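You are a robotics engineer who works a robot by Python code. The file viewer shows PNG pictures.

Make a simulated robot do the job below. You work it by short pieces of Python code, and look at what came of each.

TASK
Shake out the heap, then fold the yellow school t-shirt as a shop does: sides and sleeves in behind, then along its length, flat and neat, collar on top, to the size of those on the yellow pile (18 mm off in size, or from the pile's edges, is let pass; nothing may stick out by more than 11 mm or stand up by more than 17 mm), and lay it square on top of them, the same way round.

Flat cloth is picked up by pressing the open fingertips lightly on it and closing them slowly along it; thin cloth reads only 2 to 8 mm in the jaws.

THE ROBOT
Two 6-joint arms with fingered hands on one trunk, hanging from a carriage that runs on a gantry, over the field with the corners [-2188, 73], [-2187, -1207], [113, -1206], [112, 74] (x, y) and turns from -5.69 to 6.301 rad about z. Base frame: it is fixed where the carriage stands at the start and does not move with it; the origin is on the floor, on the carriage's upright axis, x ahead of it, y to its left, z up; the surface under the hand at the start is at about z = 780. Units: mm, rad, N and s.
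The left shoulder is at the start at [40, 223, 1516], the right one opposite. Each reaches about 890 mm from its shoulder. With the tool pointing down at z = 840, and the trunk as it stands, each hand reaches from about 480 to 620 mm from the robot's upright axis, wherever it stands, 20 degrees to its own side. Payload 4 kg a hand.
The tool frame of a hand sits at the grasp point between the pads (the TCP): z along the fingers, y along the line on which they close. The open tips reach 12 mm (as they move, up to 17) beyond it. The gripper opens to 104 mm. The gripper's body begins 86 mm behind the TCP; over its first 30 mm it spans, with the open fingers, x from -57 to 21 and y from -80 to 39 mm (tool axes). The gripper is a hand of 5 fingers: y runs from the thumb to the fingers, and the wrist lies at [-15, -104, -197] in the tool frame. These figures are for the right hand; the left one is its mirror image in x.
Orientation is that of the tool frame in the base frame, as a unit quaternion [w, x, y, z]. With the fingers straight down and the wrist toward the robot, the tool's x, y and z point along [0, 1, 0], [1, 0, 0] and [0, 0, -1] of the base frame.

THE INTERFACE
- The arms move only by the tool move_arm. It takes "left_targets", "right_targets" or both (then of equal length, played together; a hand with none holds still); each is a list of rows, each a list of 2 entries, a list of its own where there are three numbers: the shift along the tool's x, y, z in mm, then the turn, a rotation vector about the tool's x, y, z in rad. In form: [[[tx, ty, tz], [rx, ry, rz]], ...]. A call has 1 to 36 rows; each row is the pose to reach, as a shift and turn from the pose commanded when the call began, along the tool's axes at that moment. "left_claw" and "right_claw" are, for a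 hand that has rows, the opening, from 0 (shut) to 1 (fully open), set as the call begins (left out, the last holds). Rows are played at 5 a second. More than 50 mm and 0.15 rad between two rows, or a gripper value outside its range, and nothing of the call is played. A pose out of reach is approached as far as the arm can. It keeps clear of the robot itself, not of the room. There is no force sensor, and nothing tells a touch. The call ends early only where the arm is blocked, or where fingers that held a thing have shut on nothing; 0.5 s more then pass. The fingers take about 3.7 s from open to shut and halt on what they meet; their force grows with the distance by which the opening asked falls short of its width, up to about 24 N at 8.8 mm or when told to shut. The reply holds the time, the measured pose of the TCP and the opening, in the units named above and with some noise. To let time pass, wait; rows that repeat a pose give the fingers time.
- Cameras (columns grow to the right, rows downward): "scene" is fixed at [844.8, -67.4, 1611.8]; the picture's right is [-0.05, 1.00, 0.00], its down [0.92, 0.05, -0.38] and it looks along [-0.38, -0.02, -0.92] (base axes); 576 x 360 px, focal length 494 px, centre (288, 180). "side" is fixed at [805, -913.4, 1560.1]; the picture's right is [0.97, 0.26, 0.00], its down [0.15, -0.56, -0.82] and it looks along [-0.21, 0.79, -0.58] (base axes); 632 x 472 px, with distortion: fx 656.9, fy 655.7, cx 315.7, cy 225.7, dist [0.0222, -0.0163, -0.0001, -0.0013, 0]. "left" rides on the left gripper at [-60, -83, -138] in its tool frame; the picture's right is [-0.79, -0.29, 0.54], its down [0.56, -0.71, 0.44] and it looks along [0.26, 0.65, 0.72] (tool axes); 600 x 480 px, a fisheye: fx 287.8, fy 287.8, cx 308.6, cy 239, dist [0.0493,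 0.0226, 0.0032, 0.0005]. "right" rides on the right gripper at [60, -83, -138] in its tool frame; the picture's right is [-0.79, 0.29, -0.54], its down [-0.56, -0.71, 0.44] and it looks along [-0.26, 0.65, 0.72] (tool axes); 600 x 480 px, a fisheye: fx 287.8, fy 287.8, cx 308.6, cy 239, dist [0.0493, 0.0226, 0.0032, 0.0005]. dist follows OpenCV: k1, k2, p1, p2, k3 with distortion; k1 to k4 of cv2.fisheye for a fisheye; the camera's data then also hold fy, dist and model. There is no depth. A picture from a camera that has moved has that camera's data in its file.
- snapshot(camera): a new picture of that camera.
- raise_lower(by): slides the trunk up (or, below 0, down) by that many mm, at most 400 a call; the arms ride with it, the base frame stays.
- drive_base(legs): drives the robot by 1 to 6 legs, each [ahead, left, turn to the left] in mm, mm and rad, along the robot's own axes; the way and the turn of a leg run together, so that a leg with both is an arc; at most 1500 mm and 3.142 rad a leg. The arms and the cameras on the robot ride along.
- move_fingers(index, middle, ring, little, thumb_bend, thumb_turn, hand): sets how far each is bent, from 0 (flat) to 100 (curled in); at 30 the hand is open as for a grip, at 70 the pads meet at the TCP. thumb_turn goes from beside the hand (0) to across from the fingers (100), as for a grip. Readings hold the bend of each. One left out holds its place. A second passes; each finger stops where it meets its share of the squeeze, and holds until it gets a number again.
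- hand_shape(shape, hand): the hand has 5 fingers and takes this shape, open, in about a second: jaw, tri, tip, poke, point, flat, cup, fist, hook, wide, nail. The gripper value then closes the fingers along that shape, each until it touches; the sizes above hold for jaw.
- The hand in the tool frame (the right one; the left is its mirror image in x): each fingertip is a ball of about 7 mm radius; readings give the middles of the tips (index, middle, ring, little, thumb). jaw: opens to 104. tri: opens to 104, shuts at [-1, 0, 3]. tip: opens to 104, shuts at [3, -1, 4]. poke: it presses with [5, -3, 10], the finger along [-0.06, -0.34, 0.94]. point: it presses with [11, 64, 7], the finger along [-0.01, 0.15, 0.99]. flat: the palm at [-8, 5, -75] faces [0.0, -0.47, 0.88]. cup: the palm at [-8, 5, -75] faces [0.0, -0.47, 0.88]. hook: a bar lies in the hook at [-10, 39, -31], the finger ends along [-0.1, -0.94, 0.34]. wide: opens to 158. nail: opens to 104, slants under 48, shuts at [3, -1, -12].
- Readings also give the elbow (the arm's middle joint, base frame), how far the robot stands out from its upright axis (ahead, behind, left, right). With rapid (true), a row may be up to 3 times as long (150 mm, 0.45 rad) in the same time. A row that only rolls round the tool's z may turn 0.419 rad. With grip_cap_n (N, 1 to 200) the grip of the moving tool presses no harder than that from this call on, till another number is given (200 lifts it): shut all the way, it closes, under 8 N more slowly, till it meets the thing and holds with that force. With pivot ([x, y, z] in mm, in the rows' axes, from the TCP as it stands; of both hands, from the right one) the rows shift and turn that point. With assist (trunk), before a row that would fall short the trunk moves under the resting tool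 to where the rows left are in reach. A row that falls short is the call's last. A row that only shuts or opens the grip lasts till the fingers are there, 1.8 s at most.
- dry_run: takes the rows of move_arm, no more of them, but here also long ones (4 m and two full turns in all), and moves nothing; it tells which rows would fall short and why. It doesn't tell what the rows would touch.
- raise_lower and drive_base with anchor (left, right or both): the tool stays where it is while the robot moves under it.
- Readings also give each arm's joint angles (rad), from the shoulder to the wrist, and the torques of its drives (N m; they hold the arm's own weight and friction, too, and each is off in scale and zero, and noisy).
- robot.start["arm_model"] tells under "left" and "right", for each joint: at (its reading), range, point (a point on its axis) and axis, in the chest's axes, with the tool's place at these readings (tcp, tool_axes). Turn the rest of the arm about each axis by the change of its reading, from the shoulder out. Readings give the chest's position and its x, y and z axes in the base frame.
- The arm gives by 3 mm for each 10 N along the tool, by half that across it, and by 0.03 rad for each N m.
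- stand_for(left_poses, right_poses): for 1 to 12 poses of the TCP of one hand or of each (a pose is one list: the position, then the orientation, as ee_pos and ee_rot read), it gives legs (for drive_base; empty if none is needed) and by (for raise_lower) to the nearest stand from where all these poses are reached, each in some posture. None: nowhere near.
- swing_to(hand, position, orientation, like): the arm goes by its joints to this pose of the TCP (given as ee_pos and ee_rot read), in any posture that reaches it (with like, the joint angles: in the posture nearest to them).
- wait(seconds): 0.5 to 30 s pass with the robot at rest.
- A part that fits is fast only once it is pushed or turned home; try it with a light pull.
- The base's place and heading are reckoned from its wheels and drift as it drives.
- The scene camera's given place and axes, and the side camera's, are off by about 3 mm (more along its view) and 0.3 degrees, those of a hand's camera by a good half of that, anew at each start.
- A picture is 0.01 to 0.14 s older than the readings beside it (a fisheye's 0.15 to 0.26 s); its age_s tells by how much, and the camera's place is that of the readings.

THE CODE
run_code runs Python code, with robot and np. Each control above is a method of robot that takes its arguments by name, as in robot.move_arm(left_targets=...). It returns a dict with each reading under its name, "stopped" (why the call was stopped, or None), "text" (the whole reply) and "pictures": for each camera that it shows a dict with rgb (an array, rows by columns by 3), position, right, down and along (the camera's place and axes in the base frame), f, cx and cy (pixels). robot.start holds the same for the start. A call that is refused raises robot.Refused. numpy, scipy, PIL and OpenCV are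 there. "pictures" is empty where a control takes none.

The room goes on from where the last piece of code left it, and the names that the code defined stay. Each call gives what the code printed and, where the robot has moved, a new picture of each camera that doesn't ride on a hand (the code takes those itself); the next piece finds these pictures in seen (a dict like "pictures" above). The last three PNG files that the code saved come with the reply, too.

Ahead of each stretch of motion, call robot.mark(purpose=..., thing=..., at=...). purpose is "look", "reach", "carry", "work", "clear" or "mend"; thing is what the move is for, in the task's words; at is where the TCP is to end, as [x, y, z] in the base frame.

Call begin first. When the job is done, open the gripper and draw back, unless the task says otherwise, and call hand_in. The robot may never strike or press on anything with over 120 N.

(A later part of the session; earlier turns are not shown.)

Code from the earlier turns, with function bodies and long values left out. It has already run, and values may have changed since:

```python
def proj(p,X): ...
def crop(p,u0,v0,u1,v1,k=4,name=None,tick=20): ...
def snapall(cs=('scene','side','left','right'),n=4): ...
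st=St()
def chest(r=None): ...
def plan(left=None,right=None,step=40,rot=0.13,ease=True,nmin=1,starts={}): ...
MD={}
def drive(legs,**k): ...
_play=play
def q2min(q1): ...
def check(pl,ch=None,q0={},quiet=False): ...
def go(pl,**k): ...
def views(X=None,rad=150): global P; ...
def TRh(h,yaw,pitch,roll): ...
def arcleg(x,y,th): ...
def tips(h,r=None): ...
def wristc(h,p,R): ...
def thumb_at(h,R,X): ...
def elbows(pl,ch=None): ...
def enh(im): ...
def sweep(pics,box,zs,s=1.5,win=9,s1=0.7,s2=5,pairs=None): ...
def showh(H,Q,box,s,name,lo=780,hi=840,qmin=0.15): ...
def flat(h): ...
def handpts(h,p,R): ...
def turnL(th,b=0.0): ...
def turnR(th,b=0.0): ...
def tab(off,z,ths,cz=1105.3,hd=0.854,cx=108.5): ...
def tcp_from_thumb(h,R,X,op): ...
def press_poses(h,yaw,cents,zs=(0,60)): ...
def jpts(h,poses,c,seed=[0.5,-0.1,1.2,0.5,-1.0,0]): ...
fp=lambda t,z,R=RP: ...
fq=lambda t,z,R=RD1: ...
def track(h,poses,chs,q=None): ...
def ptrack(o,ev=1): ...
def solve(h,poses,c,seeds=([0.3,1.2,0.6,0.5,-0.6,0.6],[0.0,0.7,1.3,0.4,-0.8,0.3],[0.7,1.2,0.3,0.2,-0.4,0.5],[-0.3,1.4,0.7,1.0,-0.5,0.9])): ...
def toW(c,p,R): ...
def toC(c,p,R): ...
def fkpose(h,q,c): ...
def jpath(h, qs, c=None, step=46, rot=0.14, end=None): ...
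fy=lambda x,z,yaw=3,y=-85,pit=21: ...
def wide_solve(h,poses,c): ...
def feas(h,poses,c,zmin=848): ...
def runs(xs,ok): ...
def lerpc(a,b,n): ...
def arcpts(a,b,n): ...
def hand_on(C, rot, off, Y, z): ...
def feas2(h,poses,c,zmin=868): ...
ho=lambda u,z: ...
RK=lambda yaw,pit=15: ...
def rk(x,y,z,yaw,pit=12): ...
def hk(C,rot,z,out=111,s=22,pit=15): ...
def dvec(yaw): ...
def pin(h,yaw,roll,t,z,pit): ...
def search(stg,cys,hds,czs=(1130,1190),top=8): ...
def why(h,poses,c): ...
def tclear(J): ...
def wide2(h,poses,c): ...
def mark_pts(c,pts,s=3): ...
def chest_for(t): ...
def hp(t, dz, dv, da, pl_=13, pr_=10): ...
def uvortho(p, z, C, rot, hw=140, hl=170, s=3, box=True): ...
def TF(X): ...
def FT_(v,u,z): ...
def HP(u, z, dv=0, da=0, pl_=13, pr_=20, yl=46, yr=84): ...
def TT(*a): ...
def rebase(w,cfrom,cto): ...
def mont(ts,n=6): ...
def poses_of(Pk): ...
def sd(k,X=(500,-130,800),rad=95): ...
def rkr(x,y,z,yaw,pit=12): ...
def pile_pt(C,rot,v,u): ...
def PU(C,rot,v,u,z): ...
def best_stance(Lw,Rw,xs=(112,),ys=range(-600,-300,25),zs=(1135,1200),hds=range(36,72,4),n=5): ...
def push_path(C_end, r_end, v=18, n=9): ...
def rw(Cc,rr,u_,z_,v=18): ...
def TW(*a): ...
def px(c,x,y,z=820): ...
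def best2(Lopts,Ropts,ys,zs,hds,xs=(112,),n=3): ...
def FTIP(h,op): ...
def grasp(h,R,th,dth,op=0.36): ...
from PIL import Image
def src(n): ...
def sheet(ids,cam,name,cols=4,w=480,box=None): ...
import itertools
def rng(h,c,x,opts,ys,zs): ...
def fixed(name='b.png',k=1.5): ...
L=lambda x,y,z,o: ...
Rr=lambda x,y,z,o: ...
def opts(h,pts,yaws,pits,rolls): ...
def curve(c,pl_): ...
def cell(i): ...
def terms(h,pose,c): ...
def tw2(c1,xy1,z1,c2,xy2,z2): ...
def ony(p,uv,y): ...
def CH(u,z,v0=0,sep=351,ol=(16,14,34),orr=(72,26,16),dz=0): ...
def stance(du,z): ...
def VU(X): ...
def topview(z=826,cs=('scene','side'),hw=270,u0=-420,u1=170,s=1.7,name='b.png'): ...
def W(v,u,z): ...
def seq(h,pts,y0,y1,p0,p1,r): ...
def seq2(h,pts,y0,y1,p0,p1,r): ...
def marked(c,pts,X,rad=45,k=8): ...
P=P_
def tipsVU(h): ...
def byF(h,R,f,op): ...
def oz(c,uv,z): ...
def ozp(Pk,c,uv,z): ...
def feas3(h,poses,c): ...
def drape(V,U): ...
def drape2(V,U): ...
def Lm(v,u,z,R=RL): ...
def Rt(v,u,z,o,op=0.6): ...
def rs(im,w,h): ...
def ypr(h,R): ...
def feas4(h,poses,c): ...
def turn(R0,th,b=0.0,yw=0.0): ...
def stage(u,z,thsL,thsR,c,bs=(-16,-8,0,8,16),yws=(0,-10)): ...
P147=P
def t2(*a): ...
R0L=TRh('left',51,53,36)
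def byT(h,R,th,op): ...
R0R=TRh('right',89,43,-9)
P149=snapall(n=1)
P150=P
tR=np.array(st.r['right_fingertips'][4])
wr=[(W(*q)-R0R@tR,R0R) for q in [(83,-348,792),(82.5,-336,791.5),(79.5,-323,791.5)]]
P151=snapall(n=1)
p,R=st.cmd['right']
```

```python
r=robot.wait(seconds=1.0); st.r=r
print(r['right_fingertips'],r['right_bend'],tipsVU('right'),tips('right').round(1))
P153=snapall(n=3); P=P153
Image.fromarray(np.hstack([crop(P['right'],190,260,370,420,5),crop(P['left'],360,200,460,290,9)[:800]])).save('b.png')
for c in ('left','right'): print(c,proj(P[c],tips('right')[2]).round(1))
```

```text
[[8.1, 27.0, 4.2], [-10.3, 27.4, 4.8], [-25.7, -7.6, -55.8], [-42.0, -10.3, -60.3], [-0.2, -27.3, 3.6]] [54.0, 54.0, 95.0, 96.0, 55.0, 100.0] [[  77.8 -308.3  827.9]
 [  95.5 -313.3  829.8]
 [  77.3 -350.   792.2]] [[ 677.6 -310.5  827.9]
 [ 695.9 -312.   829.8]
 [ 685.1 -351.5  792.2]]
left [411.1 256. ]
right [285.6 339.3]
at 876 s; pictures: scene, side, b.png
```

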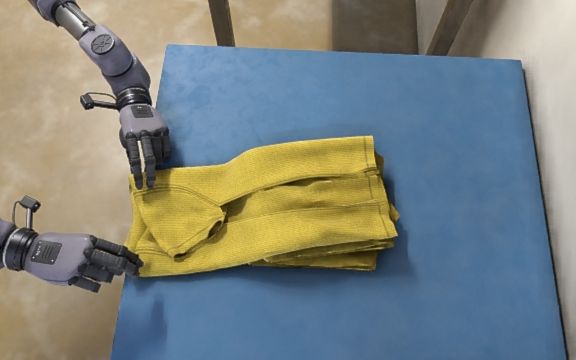

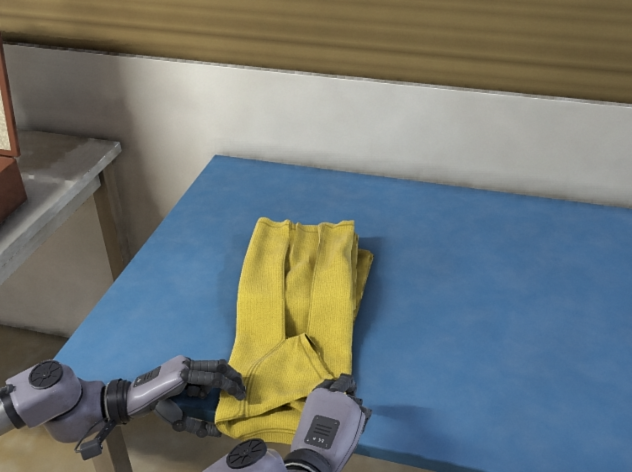

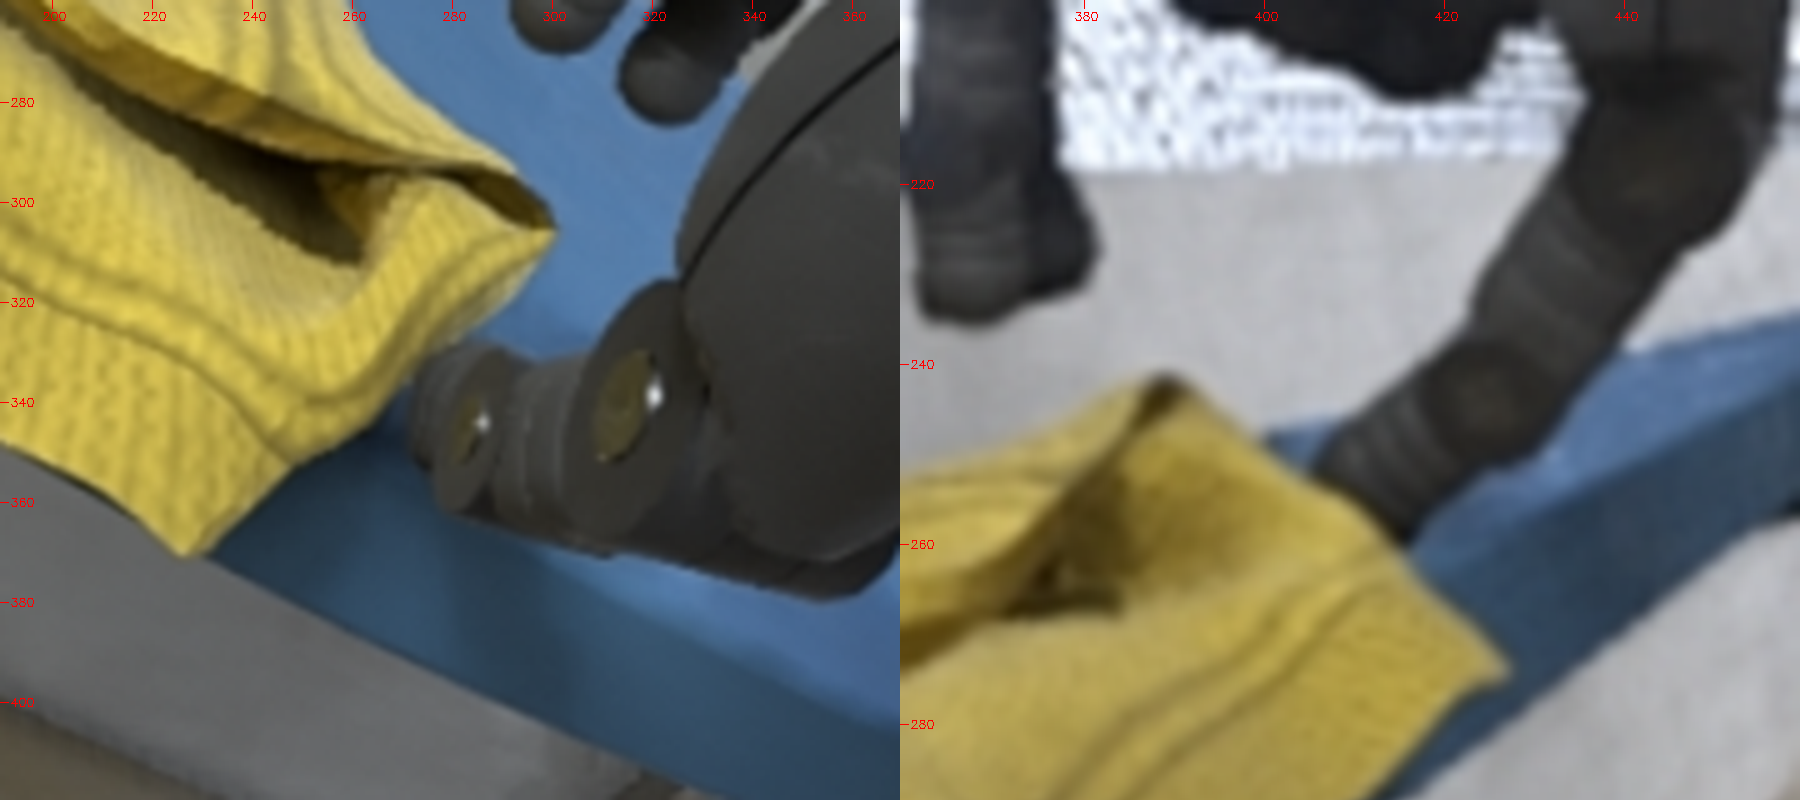

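```python
tR=np.array(st.r['right_fingertips'][4])
wr=[(W(*q)-R0R@tR,R0R) for q in [(84,-346,793.3),(84.5,-336,793.3),(81,-326,793.3)]]
robot.mark(purpose='reach',thing='far shoulder corner of the yellow school t-shirt',at=wr[-1][0].round().tolist())
go(plan(right=wr,step=5))
print(tipsVU('right'),st.r['right_fingertips'])
views(); P154=P
Image.fromarray(np.hstack([crop(P['right'],190,240,370,400,5),crop(P['left'],340,200,440,290,9)[:800]])).save('b.png')
```

```text
right n 7 maxerr 0.0  body 0.25@0 lim 0.27 |q5| 0.52 dq 0.04 elb y<-758 z>942 wr y<-520 z>887 end [ 0.91 -0.13  0.67  1.13 -0.52 -1.37]
t 878.1 stopped None chest [ 113.1   -881.7   1160.2      0.836]
  left [ 519.9 -345.1  787.7] err [-0.4 -0.3 -0.4] rot err 0.008 w 54.0 q [ 0.28 -0.13  0.    1.44  1.35 -0.43 -1.06] elb [89.0, -641.0, 840.0]
  right [ 683.7 -309.2  815. ] err [0.  0.5 0.5] rot err 0.004 w 39.5 q [ 0.91 -0.13  0.    0.66  1.15 -0.52 -1.38] elb [466.0, -757.9, 975.0]
[[  81.7 -283.8  829.5]
 [  99.3 -288.9  831.4]
 [  81.1 -325.5  793.8]] [[8.1, 27.0, 4.2], [-10.3, 27.4, 4.8], [-25.7, -7.6, -55.8], [-42.0, -10.3, -60.3], [-0.2, -27.3, 3.6]]
at 878 s; pictures: scene, side, a.png, b.png
```

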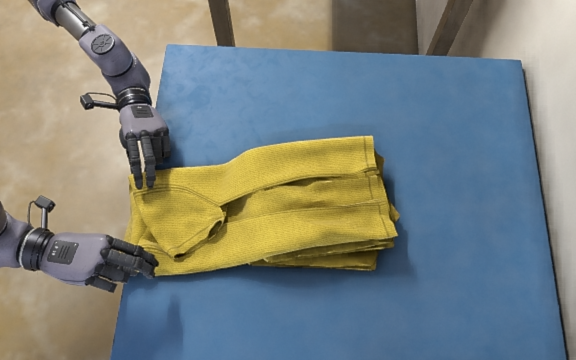

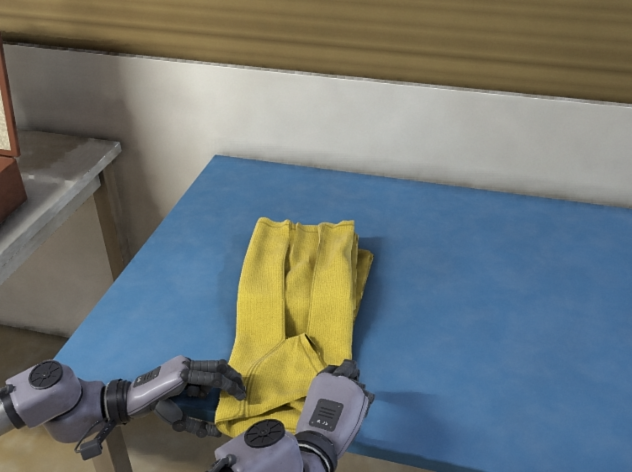

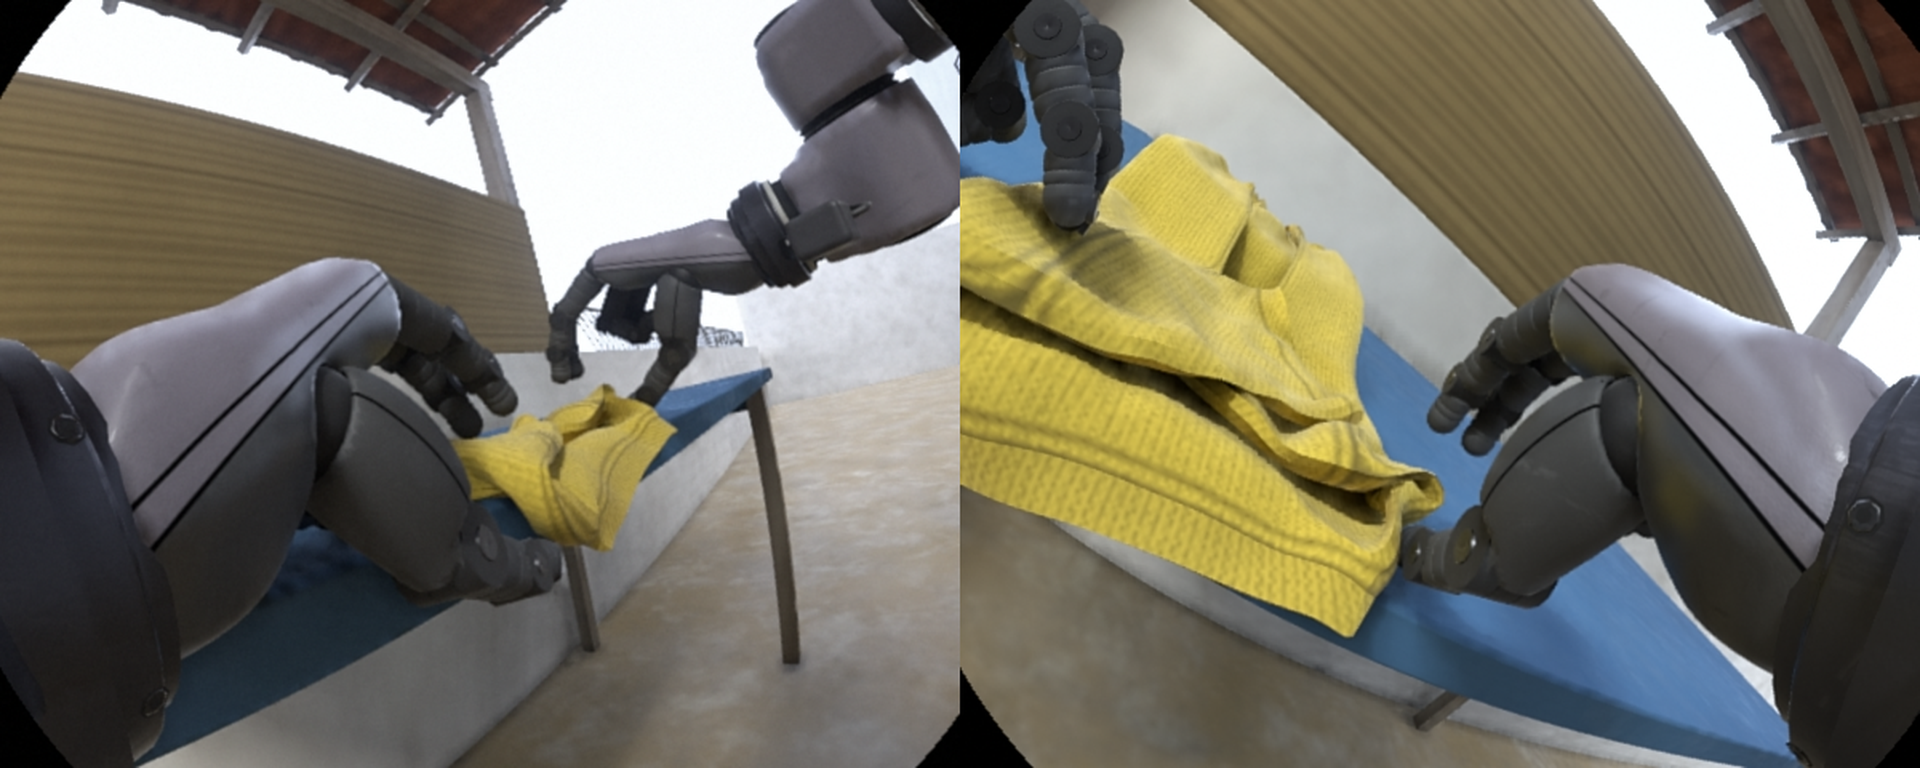

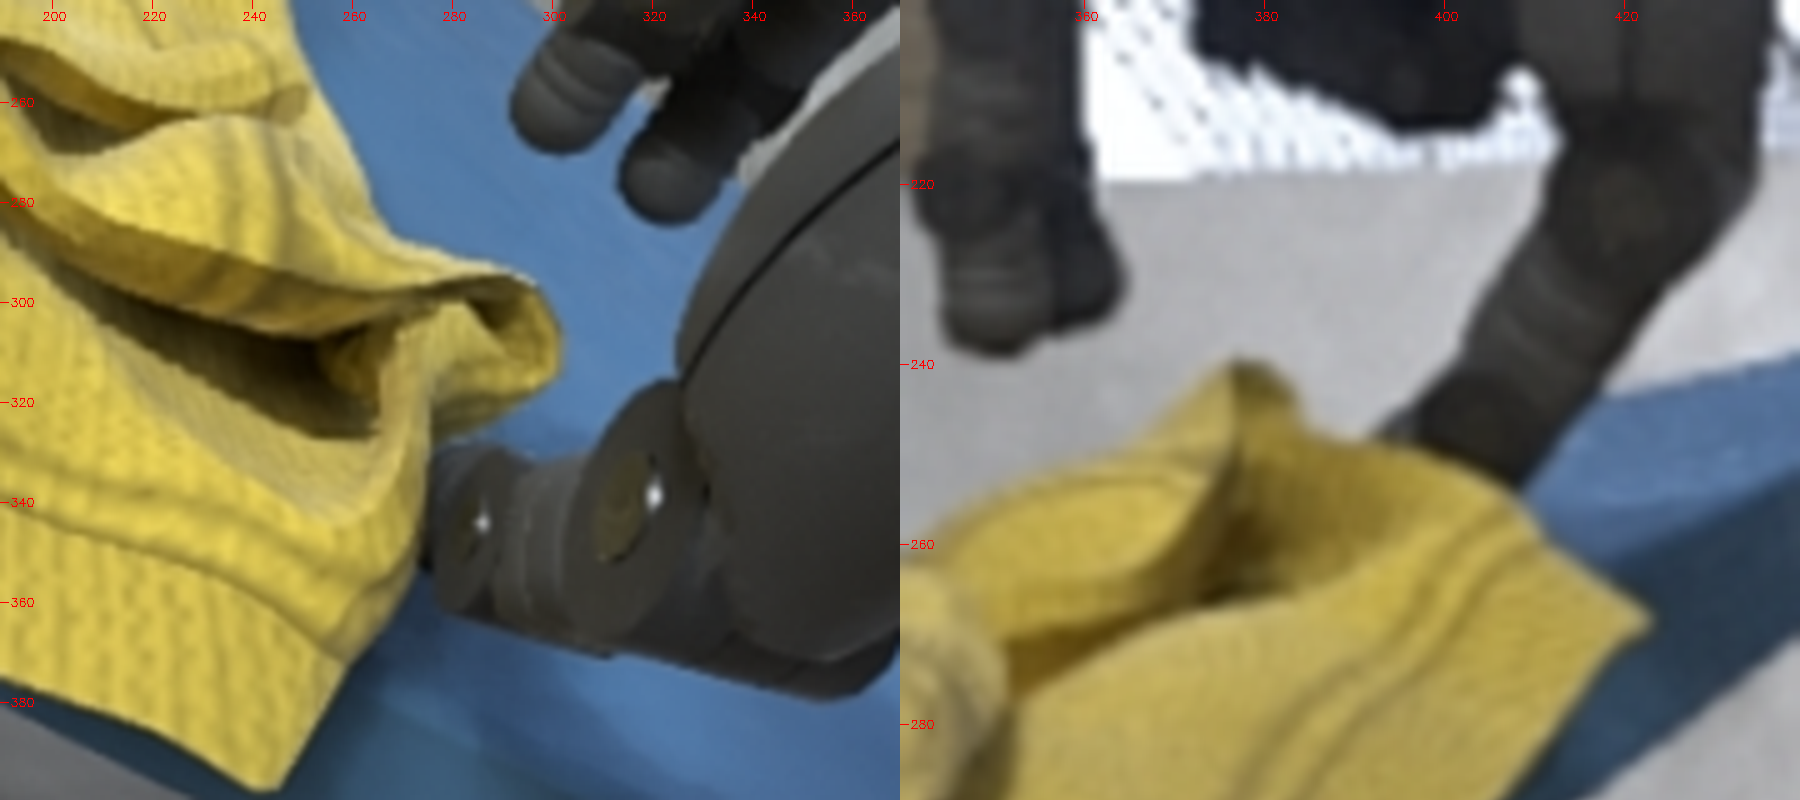

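```python
cR=byT('right',R0R,W(77.5,-321,793.5),0.0); cL=(np.array([520,-355.4,793.5]),R0L)
go(plan(left=[cL],right=[cR],nmin=10,ease=False),lc=0.0,rc=0.0)
print(tipsVU('left'),tipsVU('right'),st.r['left_fingertips'],st.r['right_fingertips'])
l0=VU(st.cmd['left'][0]); r0=VU(st.cmd['right'][0]); print(l0,r0)
robot.mark(purpose='work',thing='fold the yellow school t-shirt along its length',at=W(r0[0],r0[1]+6,835).round().tolist())
go(plan(left=[(W(l0[0],l0[1]+7,832),turn(R0L,6,-2))],right=[(W(r0[0],r0[1]+4,835),turn(R0R,4,2))],step=10))
views(); P155=P; print(st.r['left_fingertips'],st.r['right_fingertips'])
Image.fromarray(np.hstack([crop(P['left'],260,180,480,400,4),crop(P['right'],130,200,380,420,4)])).save('b.png')
```

```text
left n 10 maxerr 0.0  body 0.03@9 lim 0.24 |q5| 0.42 dq 0.03 elb y<-643 z>839 wr y<-408 z>796 end [ 0.25 -0.16  1.49  1.26 -0.43 -1.  ]
right n 10 maxerr 0.0  body 0.25@9 lim 0.27 |q5| 0.52 dq 0.02 elb y<-759 z>958 wr y<-521 z>874 end [ 0.85 -0.13  0.73  1.12 -0.53 -1.36]
t 881.3 stopped None chest [ 113.5   -881.4   1160.2      0.836]
  left [ 520.6 -355.1  794.3] err [0.6 0.3 0.8] rot err 0.008 w 0.0 q [ 0.25 -0.15  0.    1.49  1.28 -0.43 -1.01] elb [90.1, -653.0, 838.0]
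  right [ 679.4 -319.4  801.1] err [0.1 0.3 0.2] rot err 0.004 w 0.0 q [ 0.85 -0.13  0.    0.73  1.13 -0.53 -1.36] elb [459.0, -768.0, 958.0]
[[ -78.2 -326.5  798. ]
 [ -79.7 -311.6  792. ]
 [ -87.  -327.3  781.8]] [[  73.6 -308.8  800.7]
 [  87.1 -321.5  798. ]
 [  78.3 -320.1  793.2]] [[-6.3, 4.3, 4.2], [9.7, 4.5, 5.2], [27.4, -5.9, -63.7], [43.1, -8.1, -69.2], [0.0, -13.0, 4.4]] [[6.7, 5.2, 4.5], [-9.6, -3.7, 2.3], [-27.0, -6.3, -64.5], [-41.7, -9.0, -67.6], [-0.3, -7.3, 4.1]]
[ -85.5 -322.3  793.5] [  77.7 -317.6  800.9]
left n 5 maxerr 0.0  body 0.02@3 lim 0.23 |q5| 0.43 dq 0.09 elb y<-653 z>839 wr y<-404 z>805 end [ 0.27 -0.17  1.57  1.05 -0.48 -0.66]
right n 5 maxerr 0.0  body 0.22@4 lim 0.24 |q5| 0.54 dq 0.08 elb y<-758 z>957 wr y<-521 z>880 end [ 0.87 -0.16  0.83  0.84 -0.62 -1.08]
t 882.9 stopped None chest [ 113.2   -881.7   1160.2      0.836]
  left [ 518.8 -349.2  831.5] err [ 0.2 -0.7 -0.5] rot err 0.003 w 0.0 q [ 0.27 -0.17  0.    1.57  1.06 -0.48 -0.67] elb [98.0, -653.0, 841.0]
  right [ 678.1 -315.7  834.5] err [-0.4  0.  -0.5] rot err 0.005 w 0.0 q [ 0.87 -0.16  0.    0.82  0.85 -0.62 -1.09] elb [452.0, -758.0, 964.0]
[[-6.2, 5.1, 4.8], [9.7, 3.5, 4.7], [26.5, -4.0, -66.1], [43.7, -6.9, -70.4], [0.0, -13.0, 4.4]] [[6.7, 5.2, 4.5], [-9.6, -3.7, 2.3], [-27.3, -4.8, -66.3], [-43.5, -7.9, -70.5], [-0.3, -7.3, 4.1]]
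at 883 s; pictures: scene, side, a.png, b.png
```

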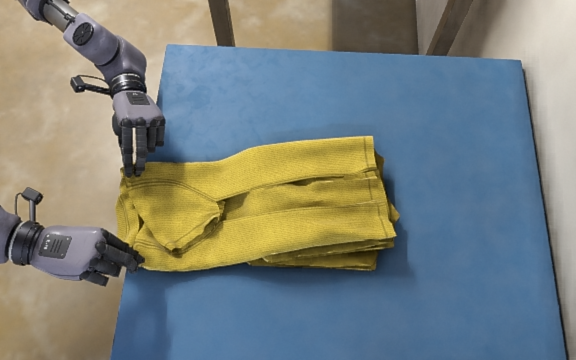

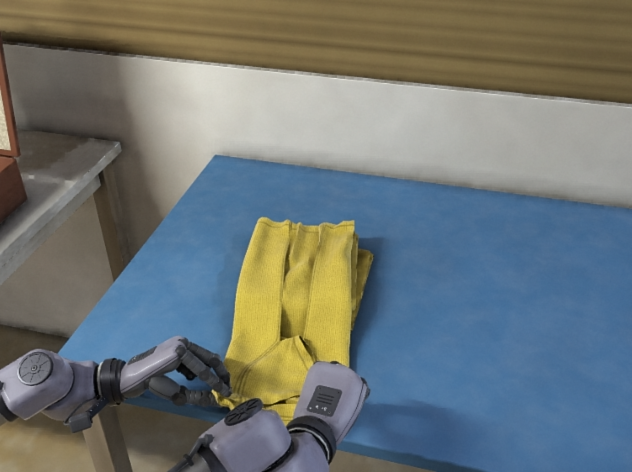

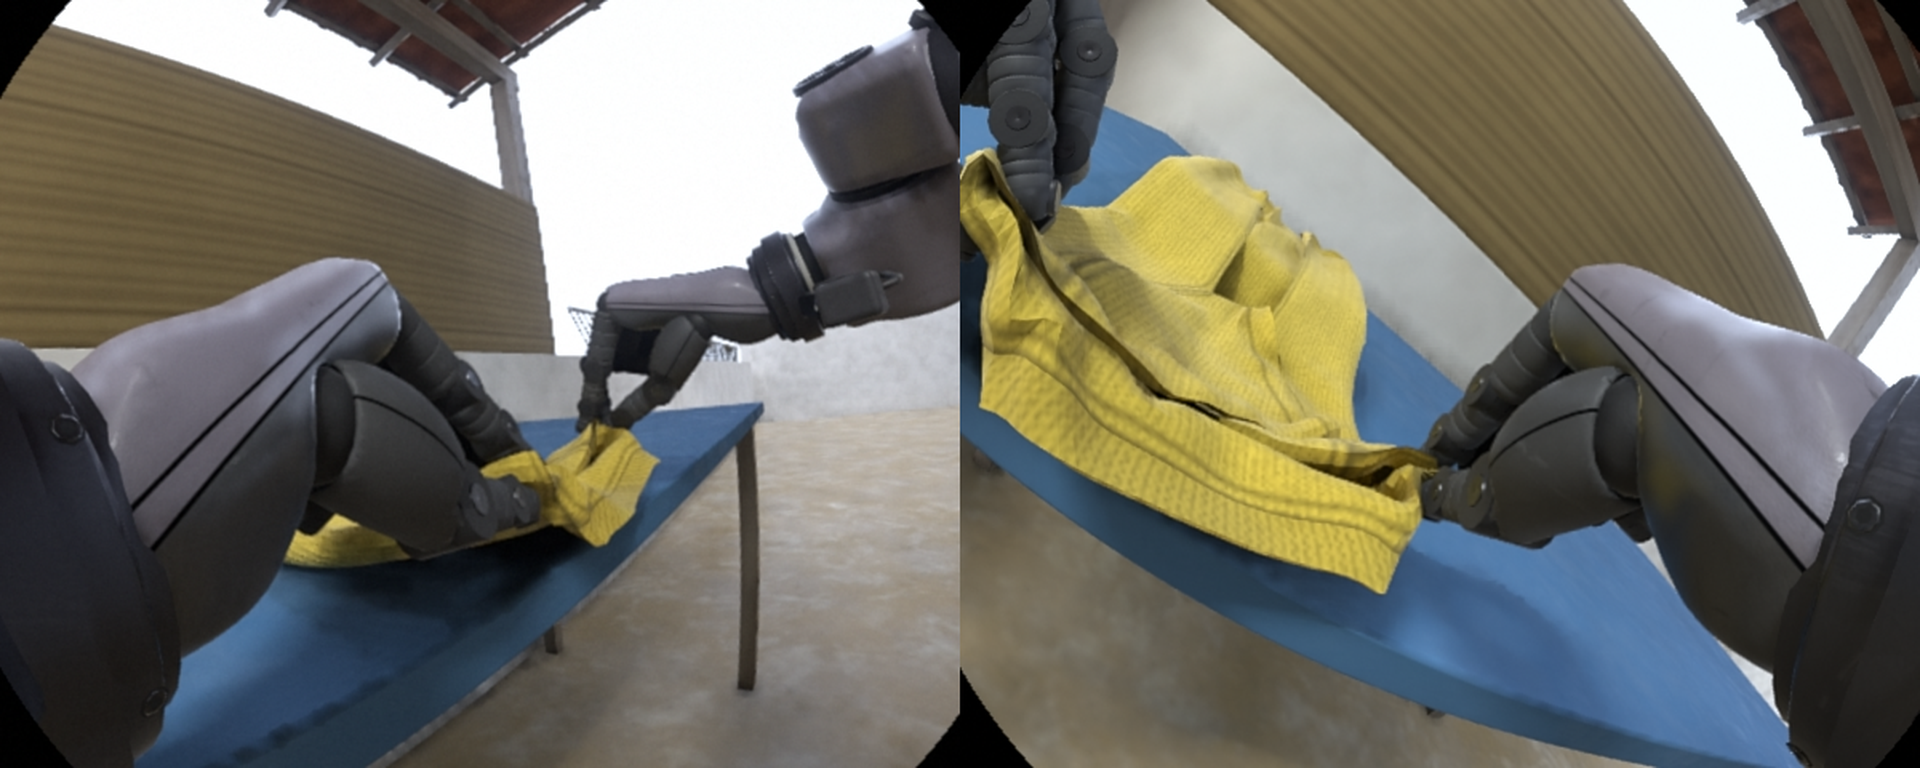

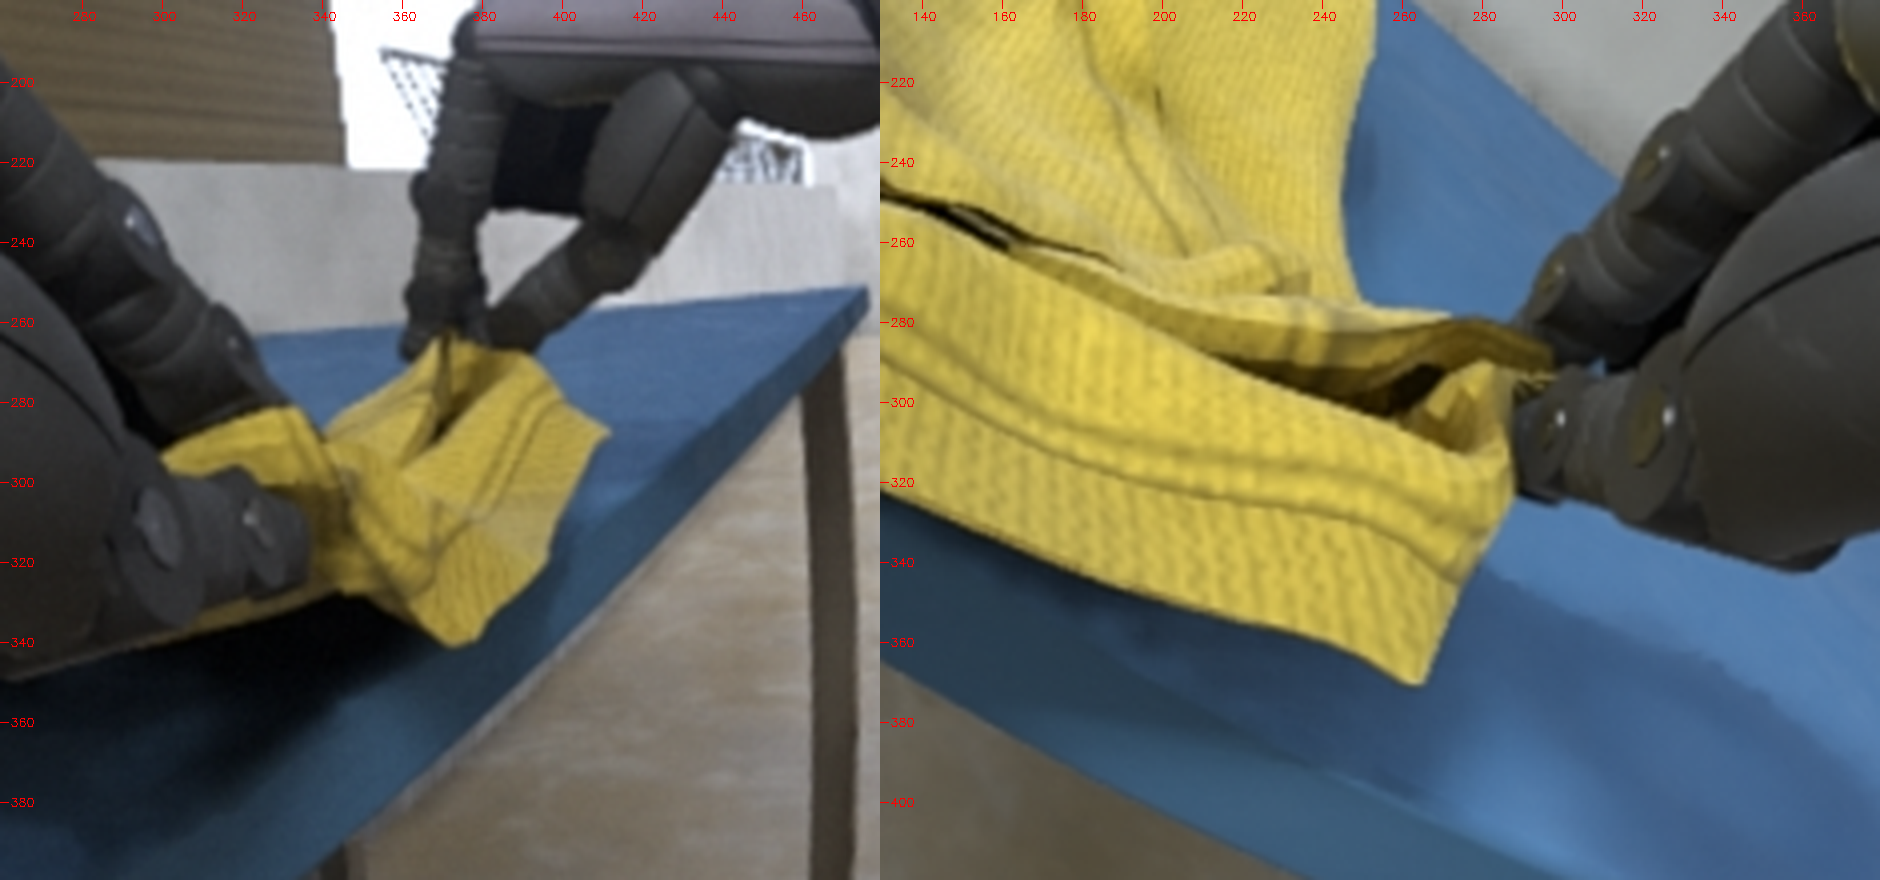

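```python
pl_=st.cmd['left'][0]
KL=list(itertools.product((6,16,26,36),(-16,-8,0),(0,-10))); OR=list(itertools.product((80,88,96,104),(8,14),(-14,-6,2,10)))
def rposes(o):
    R=TRh('right',*o); return [byF('right',R,W(74,-310,795),0.36),byF('right',R,W(74,-313,794),0.0)]
RP=sum([rposes(o) for o in OR],[])
res=[]
for hd,y,z in itertools.product((43,48,53,58),(-900,-870,-840,-810,-780),(1110,1160,1210)):
    c=(112,y,z,np.radians(hd))
    mr=feas4('right',RP,c).reshape(-1,2).min(1)
    if mr.max()<0: continue
    ml=feas4('left',[(pl_,turn(R0L,*k)) for k in KL],c)
    if ml.max()<0: continue
    res.append((round(float(min(ml.max(),mr.max())),2),hd,y,z,sorted([(round(float(m),2),k) for m,k in zip(ml,KL)],reverse=True)[:2],[(o,round(float(m),2)) for o,m in zip(OR,mr) if m>0.05][-4:]))
res.sort(key=lambda r:-r[0])
for r_ in res[:14]: print(r_)
c=chest(); print([(o,round(float(m),2)) for o,m in zip(OR,feas4('right',RP,c).reshape(-1,2).min(1)) if m>0])
```

```text
(0.32, 48, -810, 1160, [(0.32, (6, -16, -10)), (0.31, (16, -16, -10))], [((104, 8, -6), 0.27), ((104, 14, -14), 0.26), ((104, 14, -6), 0.3), ((104, 14, 2), 0.11)])
(0.31, 53, -870, 1110, [(0.31, (6, -16, -10)), (0.3, (16, -16, -10))], [((104, 8, -14), 0.27), ((104, 8, -6), 0.08), ((104, 14, -14), 0.29), ((104, 14, -6), 0.34)])
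(0.29, 43, -780, 1110, [(0.3, (6, -16, -10)), (0.26, (16, -16, -10))], [((104, 8, 2), 0.24), ((104, 14, -14), 0.18), ((104, 14, -6), 0.23), ((104, 14, 2), 0.27)])
(0.29, 48, -840, 1110, [(0.35, (6, -16, -10)), (0.34, (16, -16, -10))], [((104, 8, -14), 0.2), ((104, 8, -6), 0.22), ((104, 14, -14), 0.23), ((104, 14, -6), 0.27)])
(0.28, 53, -870, 1160, [(0.28, (36, -16, -10)), (0.28, (6, -8, -10))], [((96, 14, -14), 0.26), ((96, 14, -6), 0.31), ((104, 8, -14), 0.27), ((104, 14, -14), 0.3)])
(0.28, 53, -840, 1160, [(0.28, (16, -16, -10)), (0.28, (6, -16, -10))], [((104, 8, -14), 0.3), ((104, 8, -6), 0.34), ((104, 14, -14), 0.32), ((104, 14, -6), 0.37)])
(0.27, 48, -840, 1160, [(0.34, (36, -16, -10)), (0.31, (6, -8, -10))], [((96, 14, -6), 0.24), ((104, 8, -14), 0.21), ((104, 14, -14), 0.24), ((104, 14, -6), 0.1)])
(0.27, 53, -870, 1210, [(0.3, (36, -8, -10)), (0.3, (26, -8, -10))], [((88, 8, -14), 0.16), ((88, 14, -14), 0.23), ((88, 14, -6), 0.2), ((96, 14, -14), 0.27)])
(0.27, 58, -900, 1110, [(0.27, (6, -16, -10)), (0.26, (26, -16, -10))], [((96, 14, 2), 0.13), ((104, 8, -14), 0.34), ((104, 14, -14), 0.36), ((104, 14, -6), 0.25)])
(0.26, 43, -780, 1160, [(0.35, (6, -16, -10)), (0.34, (16, -16, -10))], [((104, 8, -6), 0.21), ((104, 14, -14), 0.2), ((104, 14, -6), 0.24), ((104, 14, 2), 0.2)])
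(0.25, 43, -780, 1210, [(0.31, (6, -8, -10)), (0.29, (16, -8, -10))], [((104, 8, -14), 0.18), ((104, 8, -6), 0.18), ((104, 14, -14), 0.21), ((104, 14, -6), 0.25)])
(0.25, 53, -900, 1110, [(0.34, (26, -16, -10)), (0.33, (36, -16, -10))], [((88, 14, -6), 0.24), ((96, 8, -14), 0.14), ((96, 14, -14), 0.23), ((104, 14, -14), 0.22)])
(0.25, 58, -900, 1160, [(0.25, (6, -8, -10)), (0.24, (26, -8, -10))], [((96, 14, -14), 0.33), ((96, 14, -6), 0.25), ((104, 8, -14), 0.15), ((104, 14, -14), 0.35)])
(0.25, 58, -870, 1160, [(0.25, (16, -16, -10)), (0.25, (6, -16, -10))], [((104, 8, -14), 0.36), ((104, 8, -6), 0.3), ((104, 14, -14), 0.39), ((104, 14, -6), 0.43)])
[((80, 14, -14), 0.09), ((80, 14, -6), 0.02), ((88, 14, -14), 0.13)]
at 883 s; pictures: none, as the robot has not moved
```

```python
S1=(112,-822,1160,np.radians(48)); c0=chest()
RR=TRh('right',103,13,-5)
Lh=(W(-85.5,-317,822),turn(R0L,8,-12,-8))
print('L',terms('left',Lh,c0),'\n ',terms('left',Lh,S1))
hv=byT('right',RR,W(76,-362,822),0.36); g0=byT('right',RR,W(75,-356,792.5),0.36); g1=byT('right',RR,W(74,-325,792.5),0.0)
for q,op in ((hv,.36),(g0,.36),(g1,0)): print('R',terms('right',q,S1),[VU(t).round().astype(int).tolist() for t in FTIP('right',op)@q[1].T+q[0]])
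hv0=rebase(hv,S1,c0); print(VU(hv0[0]))
p1=plan(left=[Lh],right=[(W(81,-325,802),R0R)],step=8,rot=0.06); print(check(p1))
```

```text
L m 0.26 lim 0.41 body 0.23 q [ 0.4   0.01  1.32  1.64 -0.7  -0.9 ] elb [  80 -581  854] wr [ 296 -346  809] 
  m 0.08 lim 0.29 body 0.08 q [ 0.25 -0.11  1.52  1.45 -0.7  -0.82] elb [  78 -582  837] wr [ 296 -346  809]
R m 0.30 lim 0.30 body 0.30 q [ 0.94 -0.1   0.89  0.57 -1.22 -0.95] elb [ 477 -700  983] wr [ 711 -482 1000] [[66, -311, 832], [85, -311, 834], [76, -362, 822]]
R m 0.30 lim 0.30 body 0.30 q [ 0.96 -0.1   0.77  0.59 -1.13 -1.  ] elb [ 477 -697  988] wr [ 709 -477  971] [[65, -305, 802], [84, -305, 804], [75, -356, 792]]
R m 0.29 lim 0.29 body 0.29 q [ 1.01 -0.11  0.65  0.6  -1.07 -1.03] elb [ 480 -688 1005] wr [ 706 -464  967] [[65, -311, 794], [84, -310, 796], [74, -325, 792]]
[  65.2 -397.   831.2]
left n 7 maxerr 0.0  body 0.04@0 lim 0.25 |q5| 0.50 dq 0.10 elb y<-581 z>842 wr y<-346 z>809 end [ 0.4   0.01  1.32  1.64 -0.7  -0.9 ]
right n 7 maxerr 0.0  body 0.23@0 lim 0.25 |q5| 0.54 dq 0.05 elb y<-759 z>952 wr y<-523 z>875 end [ 0.83 -0.12  0.77  1.1  -0.54 -1.33]
True
at 883 s; pictures: none, as the robot has not moved
```

```python
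for S in [(112,-822,1160,48),(112,-840,1160,49),(112,-855,1160,51)]:
    S_=(S[0],S[1],S[2],np.radians(S[3])); print(S,'R',[round(float(m),2) for m in feas4('right',[hv,g0,g1],S_)])
    for k in [(26,-8,-8),(26,-12,-8),(34,-8,-8),(34,-12,-6),(34,-12,0),(40,-8,-8)]:
        q=(W(-85.5,-315,832),turn(R0L,*k)); print('  ',k,ypr('left',q[1]),terms('left',q,S_),'| now',terms('left',q,c0)[:26],'low',handpts('left',*q)[:,2].min().round())
```

```text
(112, -822, 1160, 48) R [0.3, 0.3, 0.29]
   (26, -8, -8) [60. 33. 68.] m 0.07 lim 0.23 body 0.02 q [ 0.23 -0.17  1.6   1.19 -0.65 -0.36] elb [  87 -603  836] wr [ 295 -357  826] | now m 0.29 lim 0.36 body 0.18  low 814.0
   (26, -12, -8) [60. 33. 72.] m 0.07 lim 0.27 body 0.06 q [ 0.25 -0.13  1.55  1.35 -0.66 -0.44] elb [  81 -588  836] wr [ 296 -349  815] | now m 0.35 lim 0.39 body 0.22  low 809.0
   (34, -8, -8) [62. 26. 73.] m 0.05 lim 0.23 body 0.02 q [ 0.23 -0.17  1.59  1.15 -0.65 -0.2 ] elb [  88 -604  837] wr [ 295 -358  825] | now m 0.29 lim 0.35 body 0.17  low 808.0
   (34, -12, -6) [64. 26. 77.] m 0.06 lim 0.25 body 0.03 q [ 0.23 -0.16  1.57  1.28 -0.62 -0.27] elb [  83 -600  835] wr [ 296 -359  813] | now m 0.29 lim 0.37 body 0.19  low 801.0
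   (34, -12, 0) [70. 26. 77.] m -0.08 lim 0.18 body -0.03 q [ 0.18 -0.22  1.61  1.18 -0.53 -0.24] elb [  89 -626  835] wr [ 298 -382  813] | now m 0.18 lim 0.32 body 0.12  low 801.0
   (40, -8, -8) [63. 21. 76.] m 0.03 lim 0.22 body 0.01 q [ 0.23 -0.18  1.59  1.12 -0.65 -0.08] elb [  89 -606  837] wr [ 295 -359  825] | now m 0.28 lim 0.35 body 0.16  low 802.0
(112, -840, 1160, 49) R [0.31, 0.3, 0.12]
   (26, -8, -8) [60. 33. 68.] m 0.15 lim 0.26 body 0.05 q [ 0.28 -0.15  1.53  1.24 -0.66 -0.39] elb [  88 -604  841] wr [ 295 -357  826] | now m 0.29 lim 0.36 body 0.18  low 814.0
   (26, -12, -8) [60. 33. 72.] m 0.17 lim 0.29 body 0.09 q [ 0.3  -0.11  1.48  1.4  -0.67 -0.46] elb [  83 -590  842] wr [ 296 -349  815] | now m 0.35 lim 0.39 body 0.22  low 809.0
   (34, -8, -8) [62. 26. 73.] m 0.13 lim 0.25 body 0.04 q [ 0.28 -0.15  1.53  1.19 -0.65 -0.22] elb [  90 -606  841] wr [ 295 -358  825] | now m 0.29 lim 0.35 body 0.17  low 808.0
   (34, -12, -6) [64. 26. 77.] m 0.14 lim 0.27 body 0.06 q [ 0.28 -0.13  1.5   1.33 -0.63 -0.29] elb [  85 -601  840] wr [ 296 -359  813] | now m 0.29 lim 0.37 body 0.19  low 801.0
   (34, -12, 0) [70. 26. 77.] m -0.01 lim 0.21 body -0.00 q [ 0.23 -0.19  1.55  1.22 -0.53 -0.26] elb [  90 -627  838] wr [ 298 -382  813] | now m 0.18 lim 0.32 body 0.12  low 801.0
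   (40, -8, -8) [63. 21. 76.] m 0.11 lim 0.24 body 0.04 q [ 0.28 -0.16  1.53  1.16 -0.65 -0.1 ] elb [  91 -607  841] wr [ 295 -359  825] | now m 0.28 lim 0.35 body 0.16  low 802.0
(112, -855, 1160, 51) R [0.33, 0.27, -1.0]
   (26, -8, -8) [60. 33. 68.] m 0.18 lim 0.25 body 0.06 q [ 0.34 -0.15  1.45  1.27 -0.67 -0.43] elb [  92 -606  849] wr [ 295 -357  826] | now m 0.29 lim 0.36 body 0.18  low 814.0
   (26, -12, -8) [60. 33. 72.] m 0.29 lim 0.29 body 0.10 q [ 0.36 -0.11  1.39  1.43 -0.69 -0.51] elb [  88 -593  851] wr [ 296 -349  815] | now m 0.35 lim 0.39 body 0.22  low 809.0
   (34, -8, -8) [62. 26. 73.] m 0.16 lim 0.25 body 0.05 q [ 0.33 -0.16  1.45  1.23 -0.67 -0.27] elb [  94 -608  849] wr [ 295 -358  825] | now m 0.29 lim 0.35 body 0.17  low 808.0
   (34, -12, -6) [64. 26. 77.] m 0.21 lim 0.26 body 0.07 q [ 0.34 -0.14  1.42  1.37 -0.65 -0.34] elb [  89 -604  848] wr [ 296 -359  813] | now m 0.29 lim 0.37 body 0.19  low 801.0
   (34, -12, 0) [70. 26. 77.] m 0.01 lim 0.21 body 0.00 q [ 0.28 -0.19  1.48  1.26 -0.55 -0.3 ] elb [  93 -629  844] wr [ 298 -382  813] | now m 0.18 lim 0.32 body 0.12  low 801.0
   (40, -8, -8) [63. 21. 76.] m 0.15 lim 0.24 body 0.05 q [ 0.33 -0.16  1.45  1.2  -0.67 -0.14] elb [  95 -610  849] wr [ 295 -359  825] | now m 0.28 lim 0.35 body 0.16  low 802.0
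at 883 s; pictures: none, as the robot has not moved
```

```python
def feas5(h,poses,c):
    m,Q,J=feas2(h,poses,c); M=MD[h]; lim=np.minimum(Q-M['lo'],M['hi']-Q).min(1); el=J[:,2]; wr_=J[:,4]
    over=(el[:,0]>150)&(el[:,1]>-410); ow=(wr_[:,0]>160)&(wr_[:,1]>-402)
    mar=np.minimum.reduce([lim,(Q[:,1]-q2min(Q[:,0]))*3,1.4-Q[:,1],Q[:,2]-0.3,-Q[:,4]-0.25,1.9-np.abs(Q[:,3]),(el[:,2]-860)/60+(~over)*2,(el[:,0]+10)/100,(wr_[:,2]-836)/60+(~ow)*2])
    return np.where(m<=-1,-1,mar)
KL=list(itertools.product((6,14,22),(-10,-6,-2,2),(0,-6,-12,-18)))
res=[]
for hd,y,z in itertools.product((44,46,48,50),(-860,-845,-830,-815,-800),(1160,)):
    c=(112,y,z,np.radians(hd)); best=[]
    for o in [(103,13,-5),(103,13,-12),(97,13,-6),(97,13,-12)]:
        R=TRh('right',*o); best.append((round(float(feas5('right',[byT('right',R,W(75,-356,792.5),0.36),byT('right',R,W(74,-325,792.5),0.0)],c).min()),2),o))
    if max(best)[0]<0.1: continue
    for zl in (835,850):
        ml=feas5('left',[(W(-85.5,-313,zl),turn(R0L,*k)) for k in KL],c)
        res.append((round(float(ml.max()),2),hd,y,zl,KL[ml.argmax()],[b for b in best if b[0]>0.1]))
res.sort(key=lambda r:-r[0])
for r_ in res[:12]: print(r_)
```

```text
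(0.39, 44, -845, 850, (22, -2, -18), [(0.14, (97, 13, -12))])
(0.36, 44, -830, 850, (22, -2, -18), [(0.18, (103, 13, -12)), (0.12, (97, 13, -6)), (0.15, (97, 13, -12))])
(0.36, 46, -845, 850, (14, -2, -18), [(0.16, (103, 13, -12)), (0.17, (97, 13, -12))])
(0.35, 48, -860, 850, (14, -2, -18), [(0.2, (97, 13, -12))])
(0.33, 44, -815, 850, (14, -2, -18), [(0.19, (103, 13, -12)), (0.2, (97, 13, -6)), (0.16, (97, 13, -12))])
(0.33, 46, -830, 850, (6, -2, -18), [(0.21, (103, 13, -12)), (0.22, (97, 13, -6)), (0.18, (97, 13, -12))])
(0.33, 48, -845, 850, (6, -2, -18), [(0.23, (103, 13, -12)), (0.23, (97, 13, -6)), (0.21, (97, 13, -12))])
(0.32, 50, -860, 850, (6, -2, -18), [(0.26, (103, 13, -12)), (0.12, (97, 13, -6)), (0.23, (97, 13, -12))])
(0.3, 44, -845, 835, (22, 2, -18), [(0.14, (97, 13, -12))])
(0.3, 44, -830, 835, (22, 2, -18), [(0.18, (103, 13, -12)), (0.12, (97, 13, -6)), (0.15, (97, 13, -12))])
(0.3, 46, -845, 835, (22, 2, -18), [(0.16, (103, 13, -12)), (0.17, (97, 13, -12))])
(0.3, 48, -860, 835, (22, 2, -18), [(0.2, (97, 13, -12))])
at 883 s; pictures: none, as the robot has not moved
```

```python
S1=(112,-828,1160,np.radians(47.5)); c0=chest()
Lh=(W(-85.5,-316,834),turn(R0L,16,2,-16)); print(terms('left',Lh,c0),'\n',terms('left',Lh,S1))
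RR=TRh('right',103,13,-8)
hv=byT('right',RR,W(76,-362,826),0.36); g0=byT('right',RR,W(75,-356,792.5),0.36); g1=byT('right',RR,W(74,-325,792.5),0.0)
print(feas5('right',[hv,g0,g1],S1))
hv0=rebase(hv,S1,c0)
robot.mark(purpose='mend',thing='far shoulder corner of the yellow school t-shirt (bite too shallow)',at=g1[0].round().tolist())
go(plan(left=[Lh],right=[(W(82,-324,806),turn(R0R,4,2))],step=8,rot=0.06))
pr=st.cmd['right']
go(plan(right=[(pr[0]+W(1,-3,7)-W(0,0,0),pr[1])],nmin=5,ease=False),rc=0.36)
go(plan(right=[(W(82,-338,832),TRh('right',92,34,-8)),hv0],step=14,rot=0.08))
drive([arcleg(S1[0],S1[1],S1[3])],anchor='left')
views(); P156=P; print(tipsVU('right'),tipsVU('left'))
Image.fromarray(np.hstack([crop(P['left'],260,180,480,400,4),crop(P['right'],130,200,380,420,4)])).save('b.png')
```

```text
m 0.32 lim 0.35 body 0.16 q [ 0.37 -0.06  1.48  1.2  -0.71 -0.54] elb [  92 -601  851] wr [ 296 -352  851] 
 m 0.08 lim 0.24 body 0.03 q [ 0.25 -0.17  1.64  1.06 -0.73 -0.49] elb [  93 -602  839] wr [ 296 -352  851]
[0.273 0.27  0.258]
left n 6 maxerr 0.0  body 0.04@0 lim 0.24 |q5| 0.51 dq 0.05 elb y<-601 z>842 wr y<-352 z>840 end [ 0.37 -0.06  1.48  1.2  -0.71 -0.54]
right n 6 maxerr 0.0  body 0.23@0 lim 0.25 |q5| 0.59 dq 0.03 elb y<-759 z>963 wr y<-522 z>893 end [ 0.87 -0.13  0.74  0.97 -0.59 -1.22]
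t 884.7 stopped None chest [ 113.2   -881.7   1160.2      0.836]
  left [ 518.4 -349.7  833.1] err [-0.4 -0.5 -0.9] rot err 0.006 w 0.0 q [ 0.38 -0.05  0.    1.47  1.22 -0.72 -0.55] elb [91.0, -600.0, 851.0]
  right [ 684.2 -325.4  805.4] err [-0.5 -0.3 -0.6] rot err 0.005 w 0.0 q [ 0.87 -0.13  0.    0.74  0.98 -0.59 -1.22] elb [461.0, -764.0, 963.0]
right n 5 maxerr 0.0  body 0.25@4 lim 0.27 |q5| 0.59 dq 0.01 elb y<-765 z>959 wr y<-531 z>895 end [ 0.85 -0.13  0.79  0.93 -0.61 -1.17]
t 885.9 stopped None chest [ 113.2   -881.7   1160.2      0.836]
  left [ 518.5 -349.8  832.9] err [-0.3 -0.6 -1.1] rot err 0.006 w 0.0 q [ 0.37 -0.05  0.    1.47  1.22 -0.72 -0.55] elb [91.0, -601.0, 851.0]
  right [ 686.  -328.3  812.2] err [-0.3 -0.4 -0.8] rot err 0.004 w 38.4 q [ 0.85 -0.13  0.    0.79  0.94 -0.61 -1.18] elb [459.0, -767.0, 959.0]
right n 8 maxerr 0.0  body 0.25@1 lim 0.27 |q5| 0.64 dq 0.10 elb y<-755 z>960 wr y<-532 z>912 end [ 0.94 -0.13  0.91  0.52 -1.19 -0.95]
t 888.1 stopped None chest [ 113.1   -881.6   1160.2      0.836]
  left [ 518.3 -349.5  832.9] err [-0.5 -0.3 -1.1] rot err 0.006 w 0.0 q [ 0.37 -0.05  0.    1.47  1.22 -0.71 -0.55] elb [91.0, -601.0, 851.0]
  right [ 677.1 -389.1  834.7] err [-0.6 -0.  -0.5] rot err 0.002 w 38.4 q [ 0.93 -0.13  0.    0.92  0.52 -1.19 -0.95] elb [468.0, -755.0, 981.0]
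t 890.0 stopped None chest [ 111.6   -827.8   1160.2      0.829]
  left [ 518.2 -349.5  832.8] err [0. 0. 0.] rot err 0.000 w 0.0 q [ 0.25 -0.16  0.    1.63  1.07 -0.73 -0.5 ] elb [92.0, -601.0, 839.0]
  right [ 679.6 -339.8  834.6] err [0. 0. 0.] rot err 0.000 w 38.4 q [ 0.93 -0.13  0.    0.92  0.52 -1.19 -0.95] elb [468.0, -703.0, 981.0]
[[  65.4 -310.2  835.7]
 [  83.8 -310.8  839.6]
 [  75.7 -363.   825.4]] [[ -79.5 -320.9  837.6]
 [ -79.9 -308.5  827.3]
 [ -90.5 -323.6  822.1]]
at 890 s; pictures: scene, side, a.png, b.png
```

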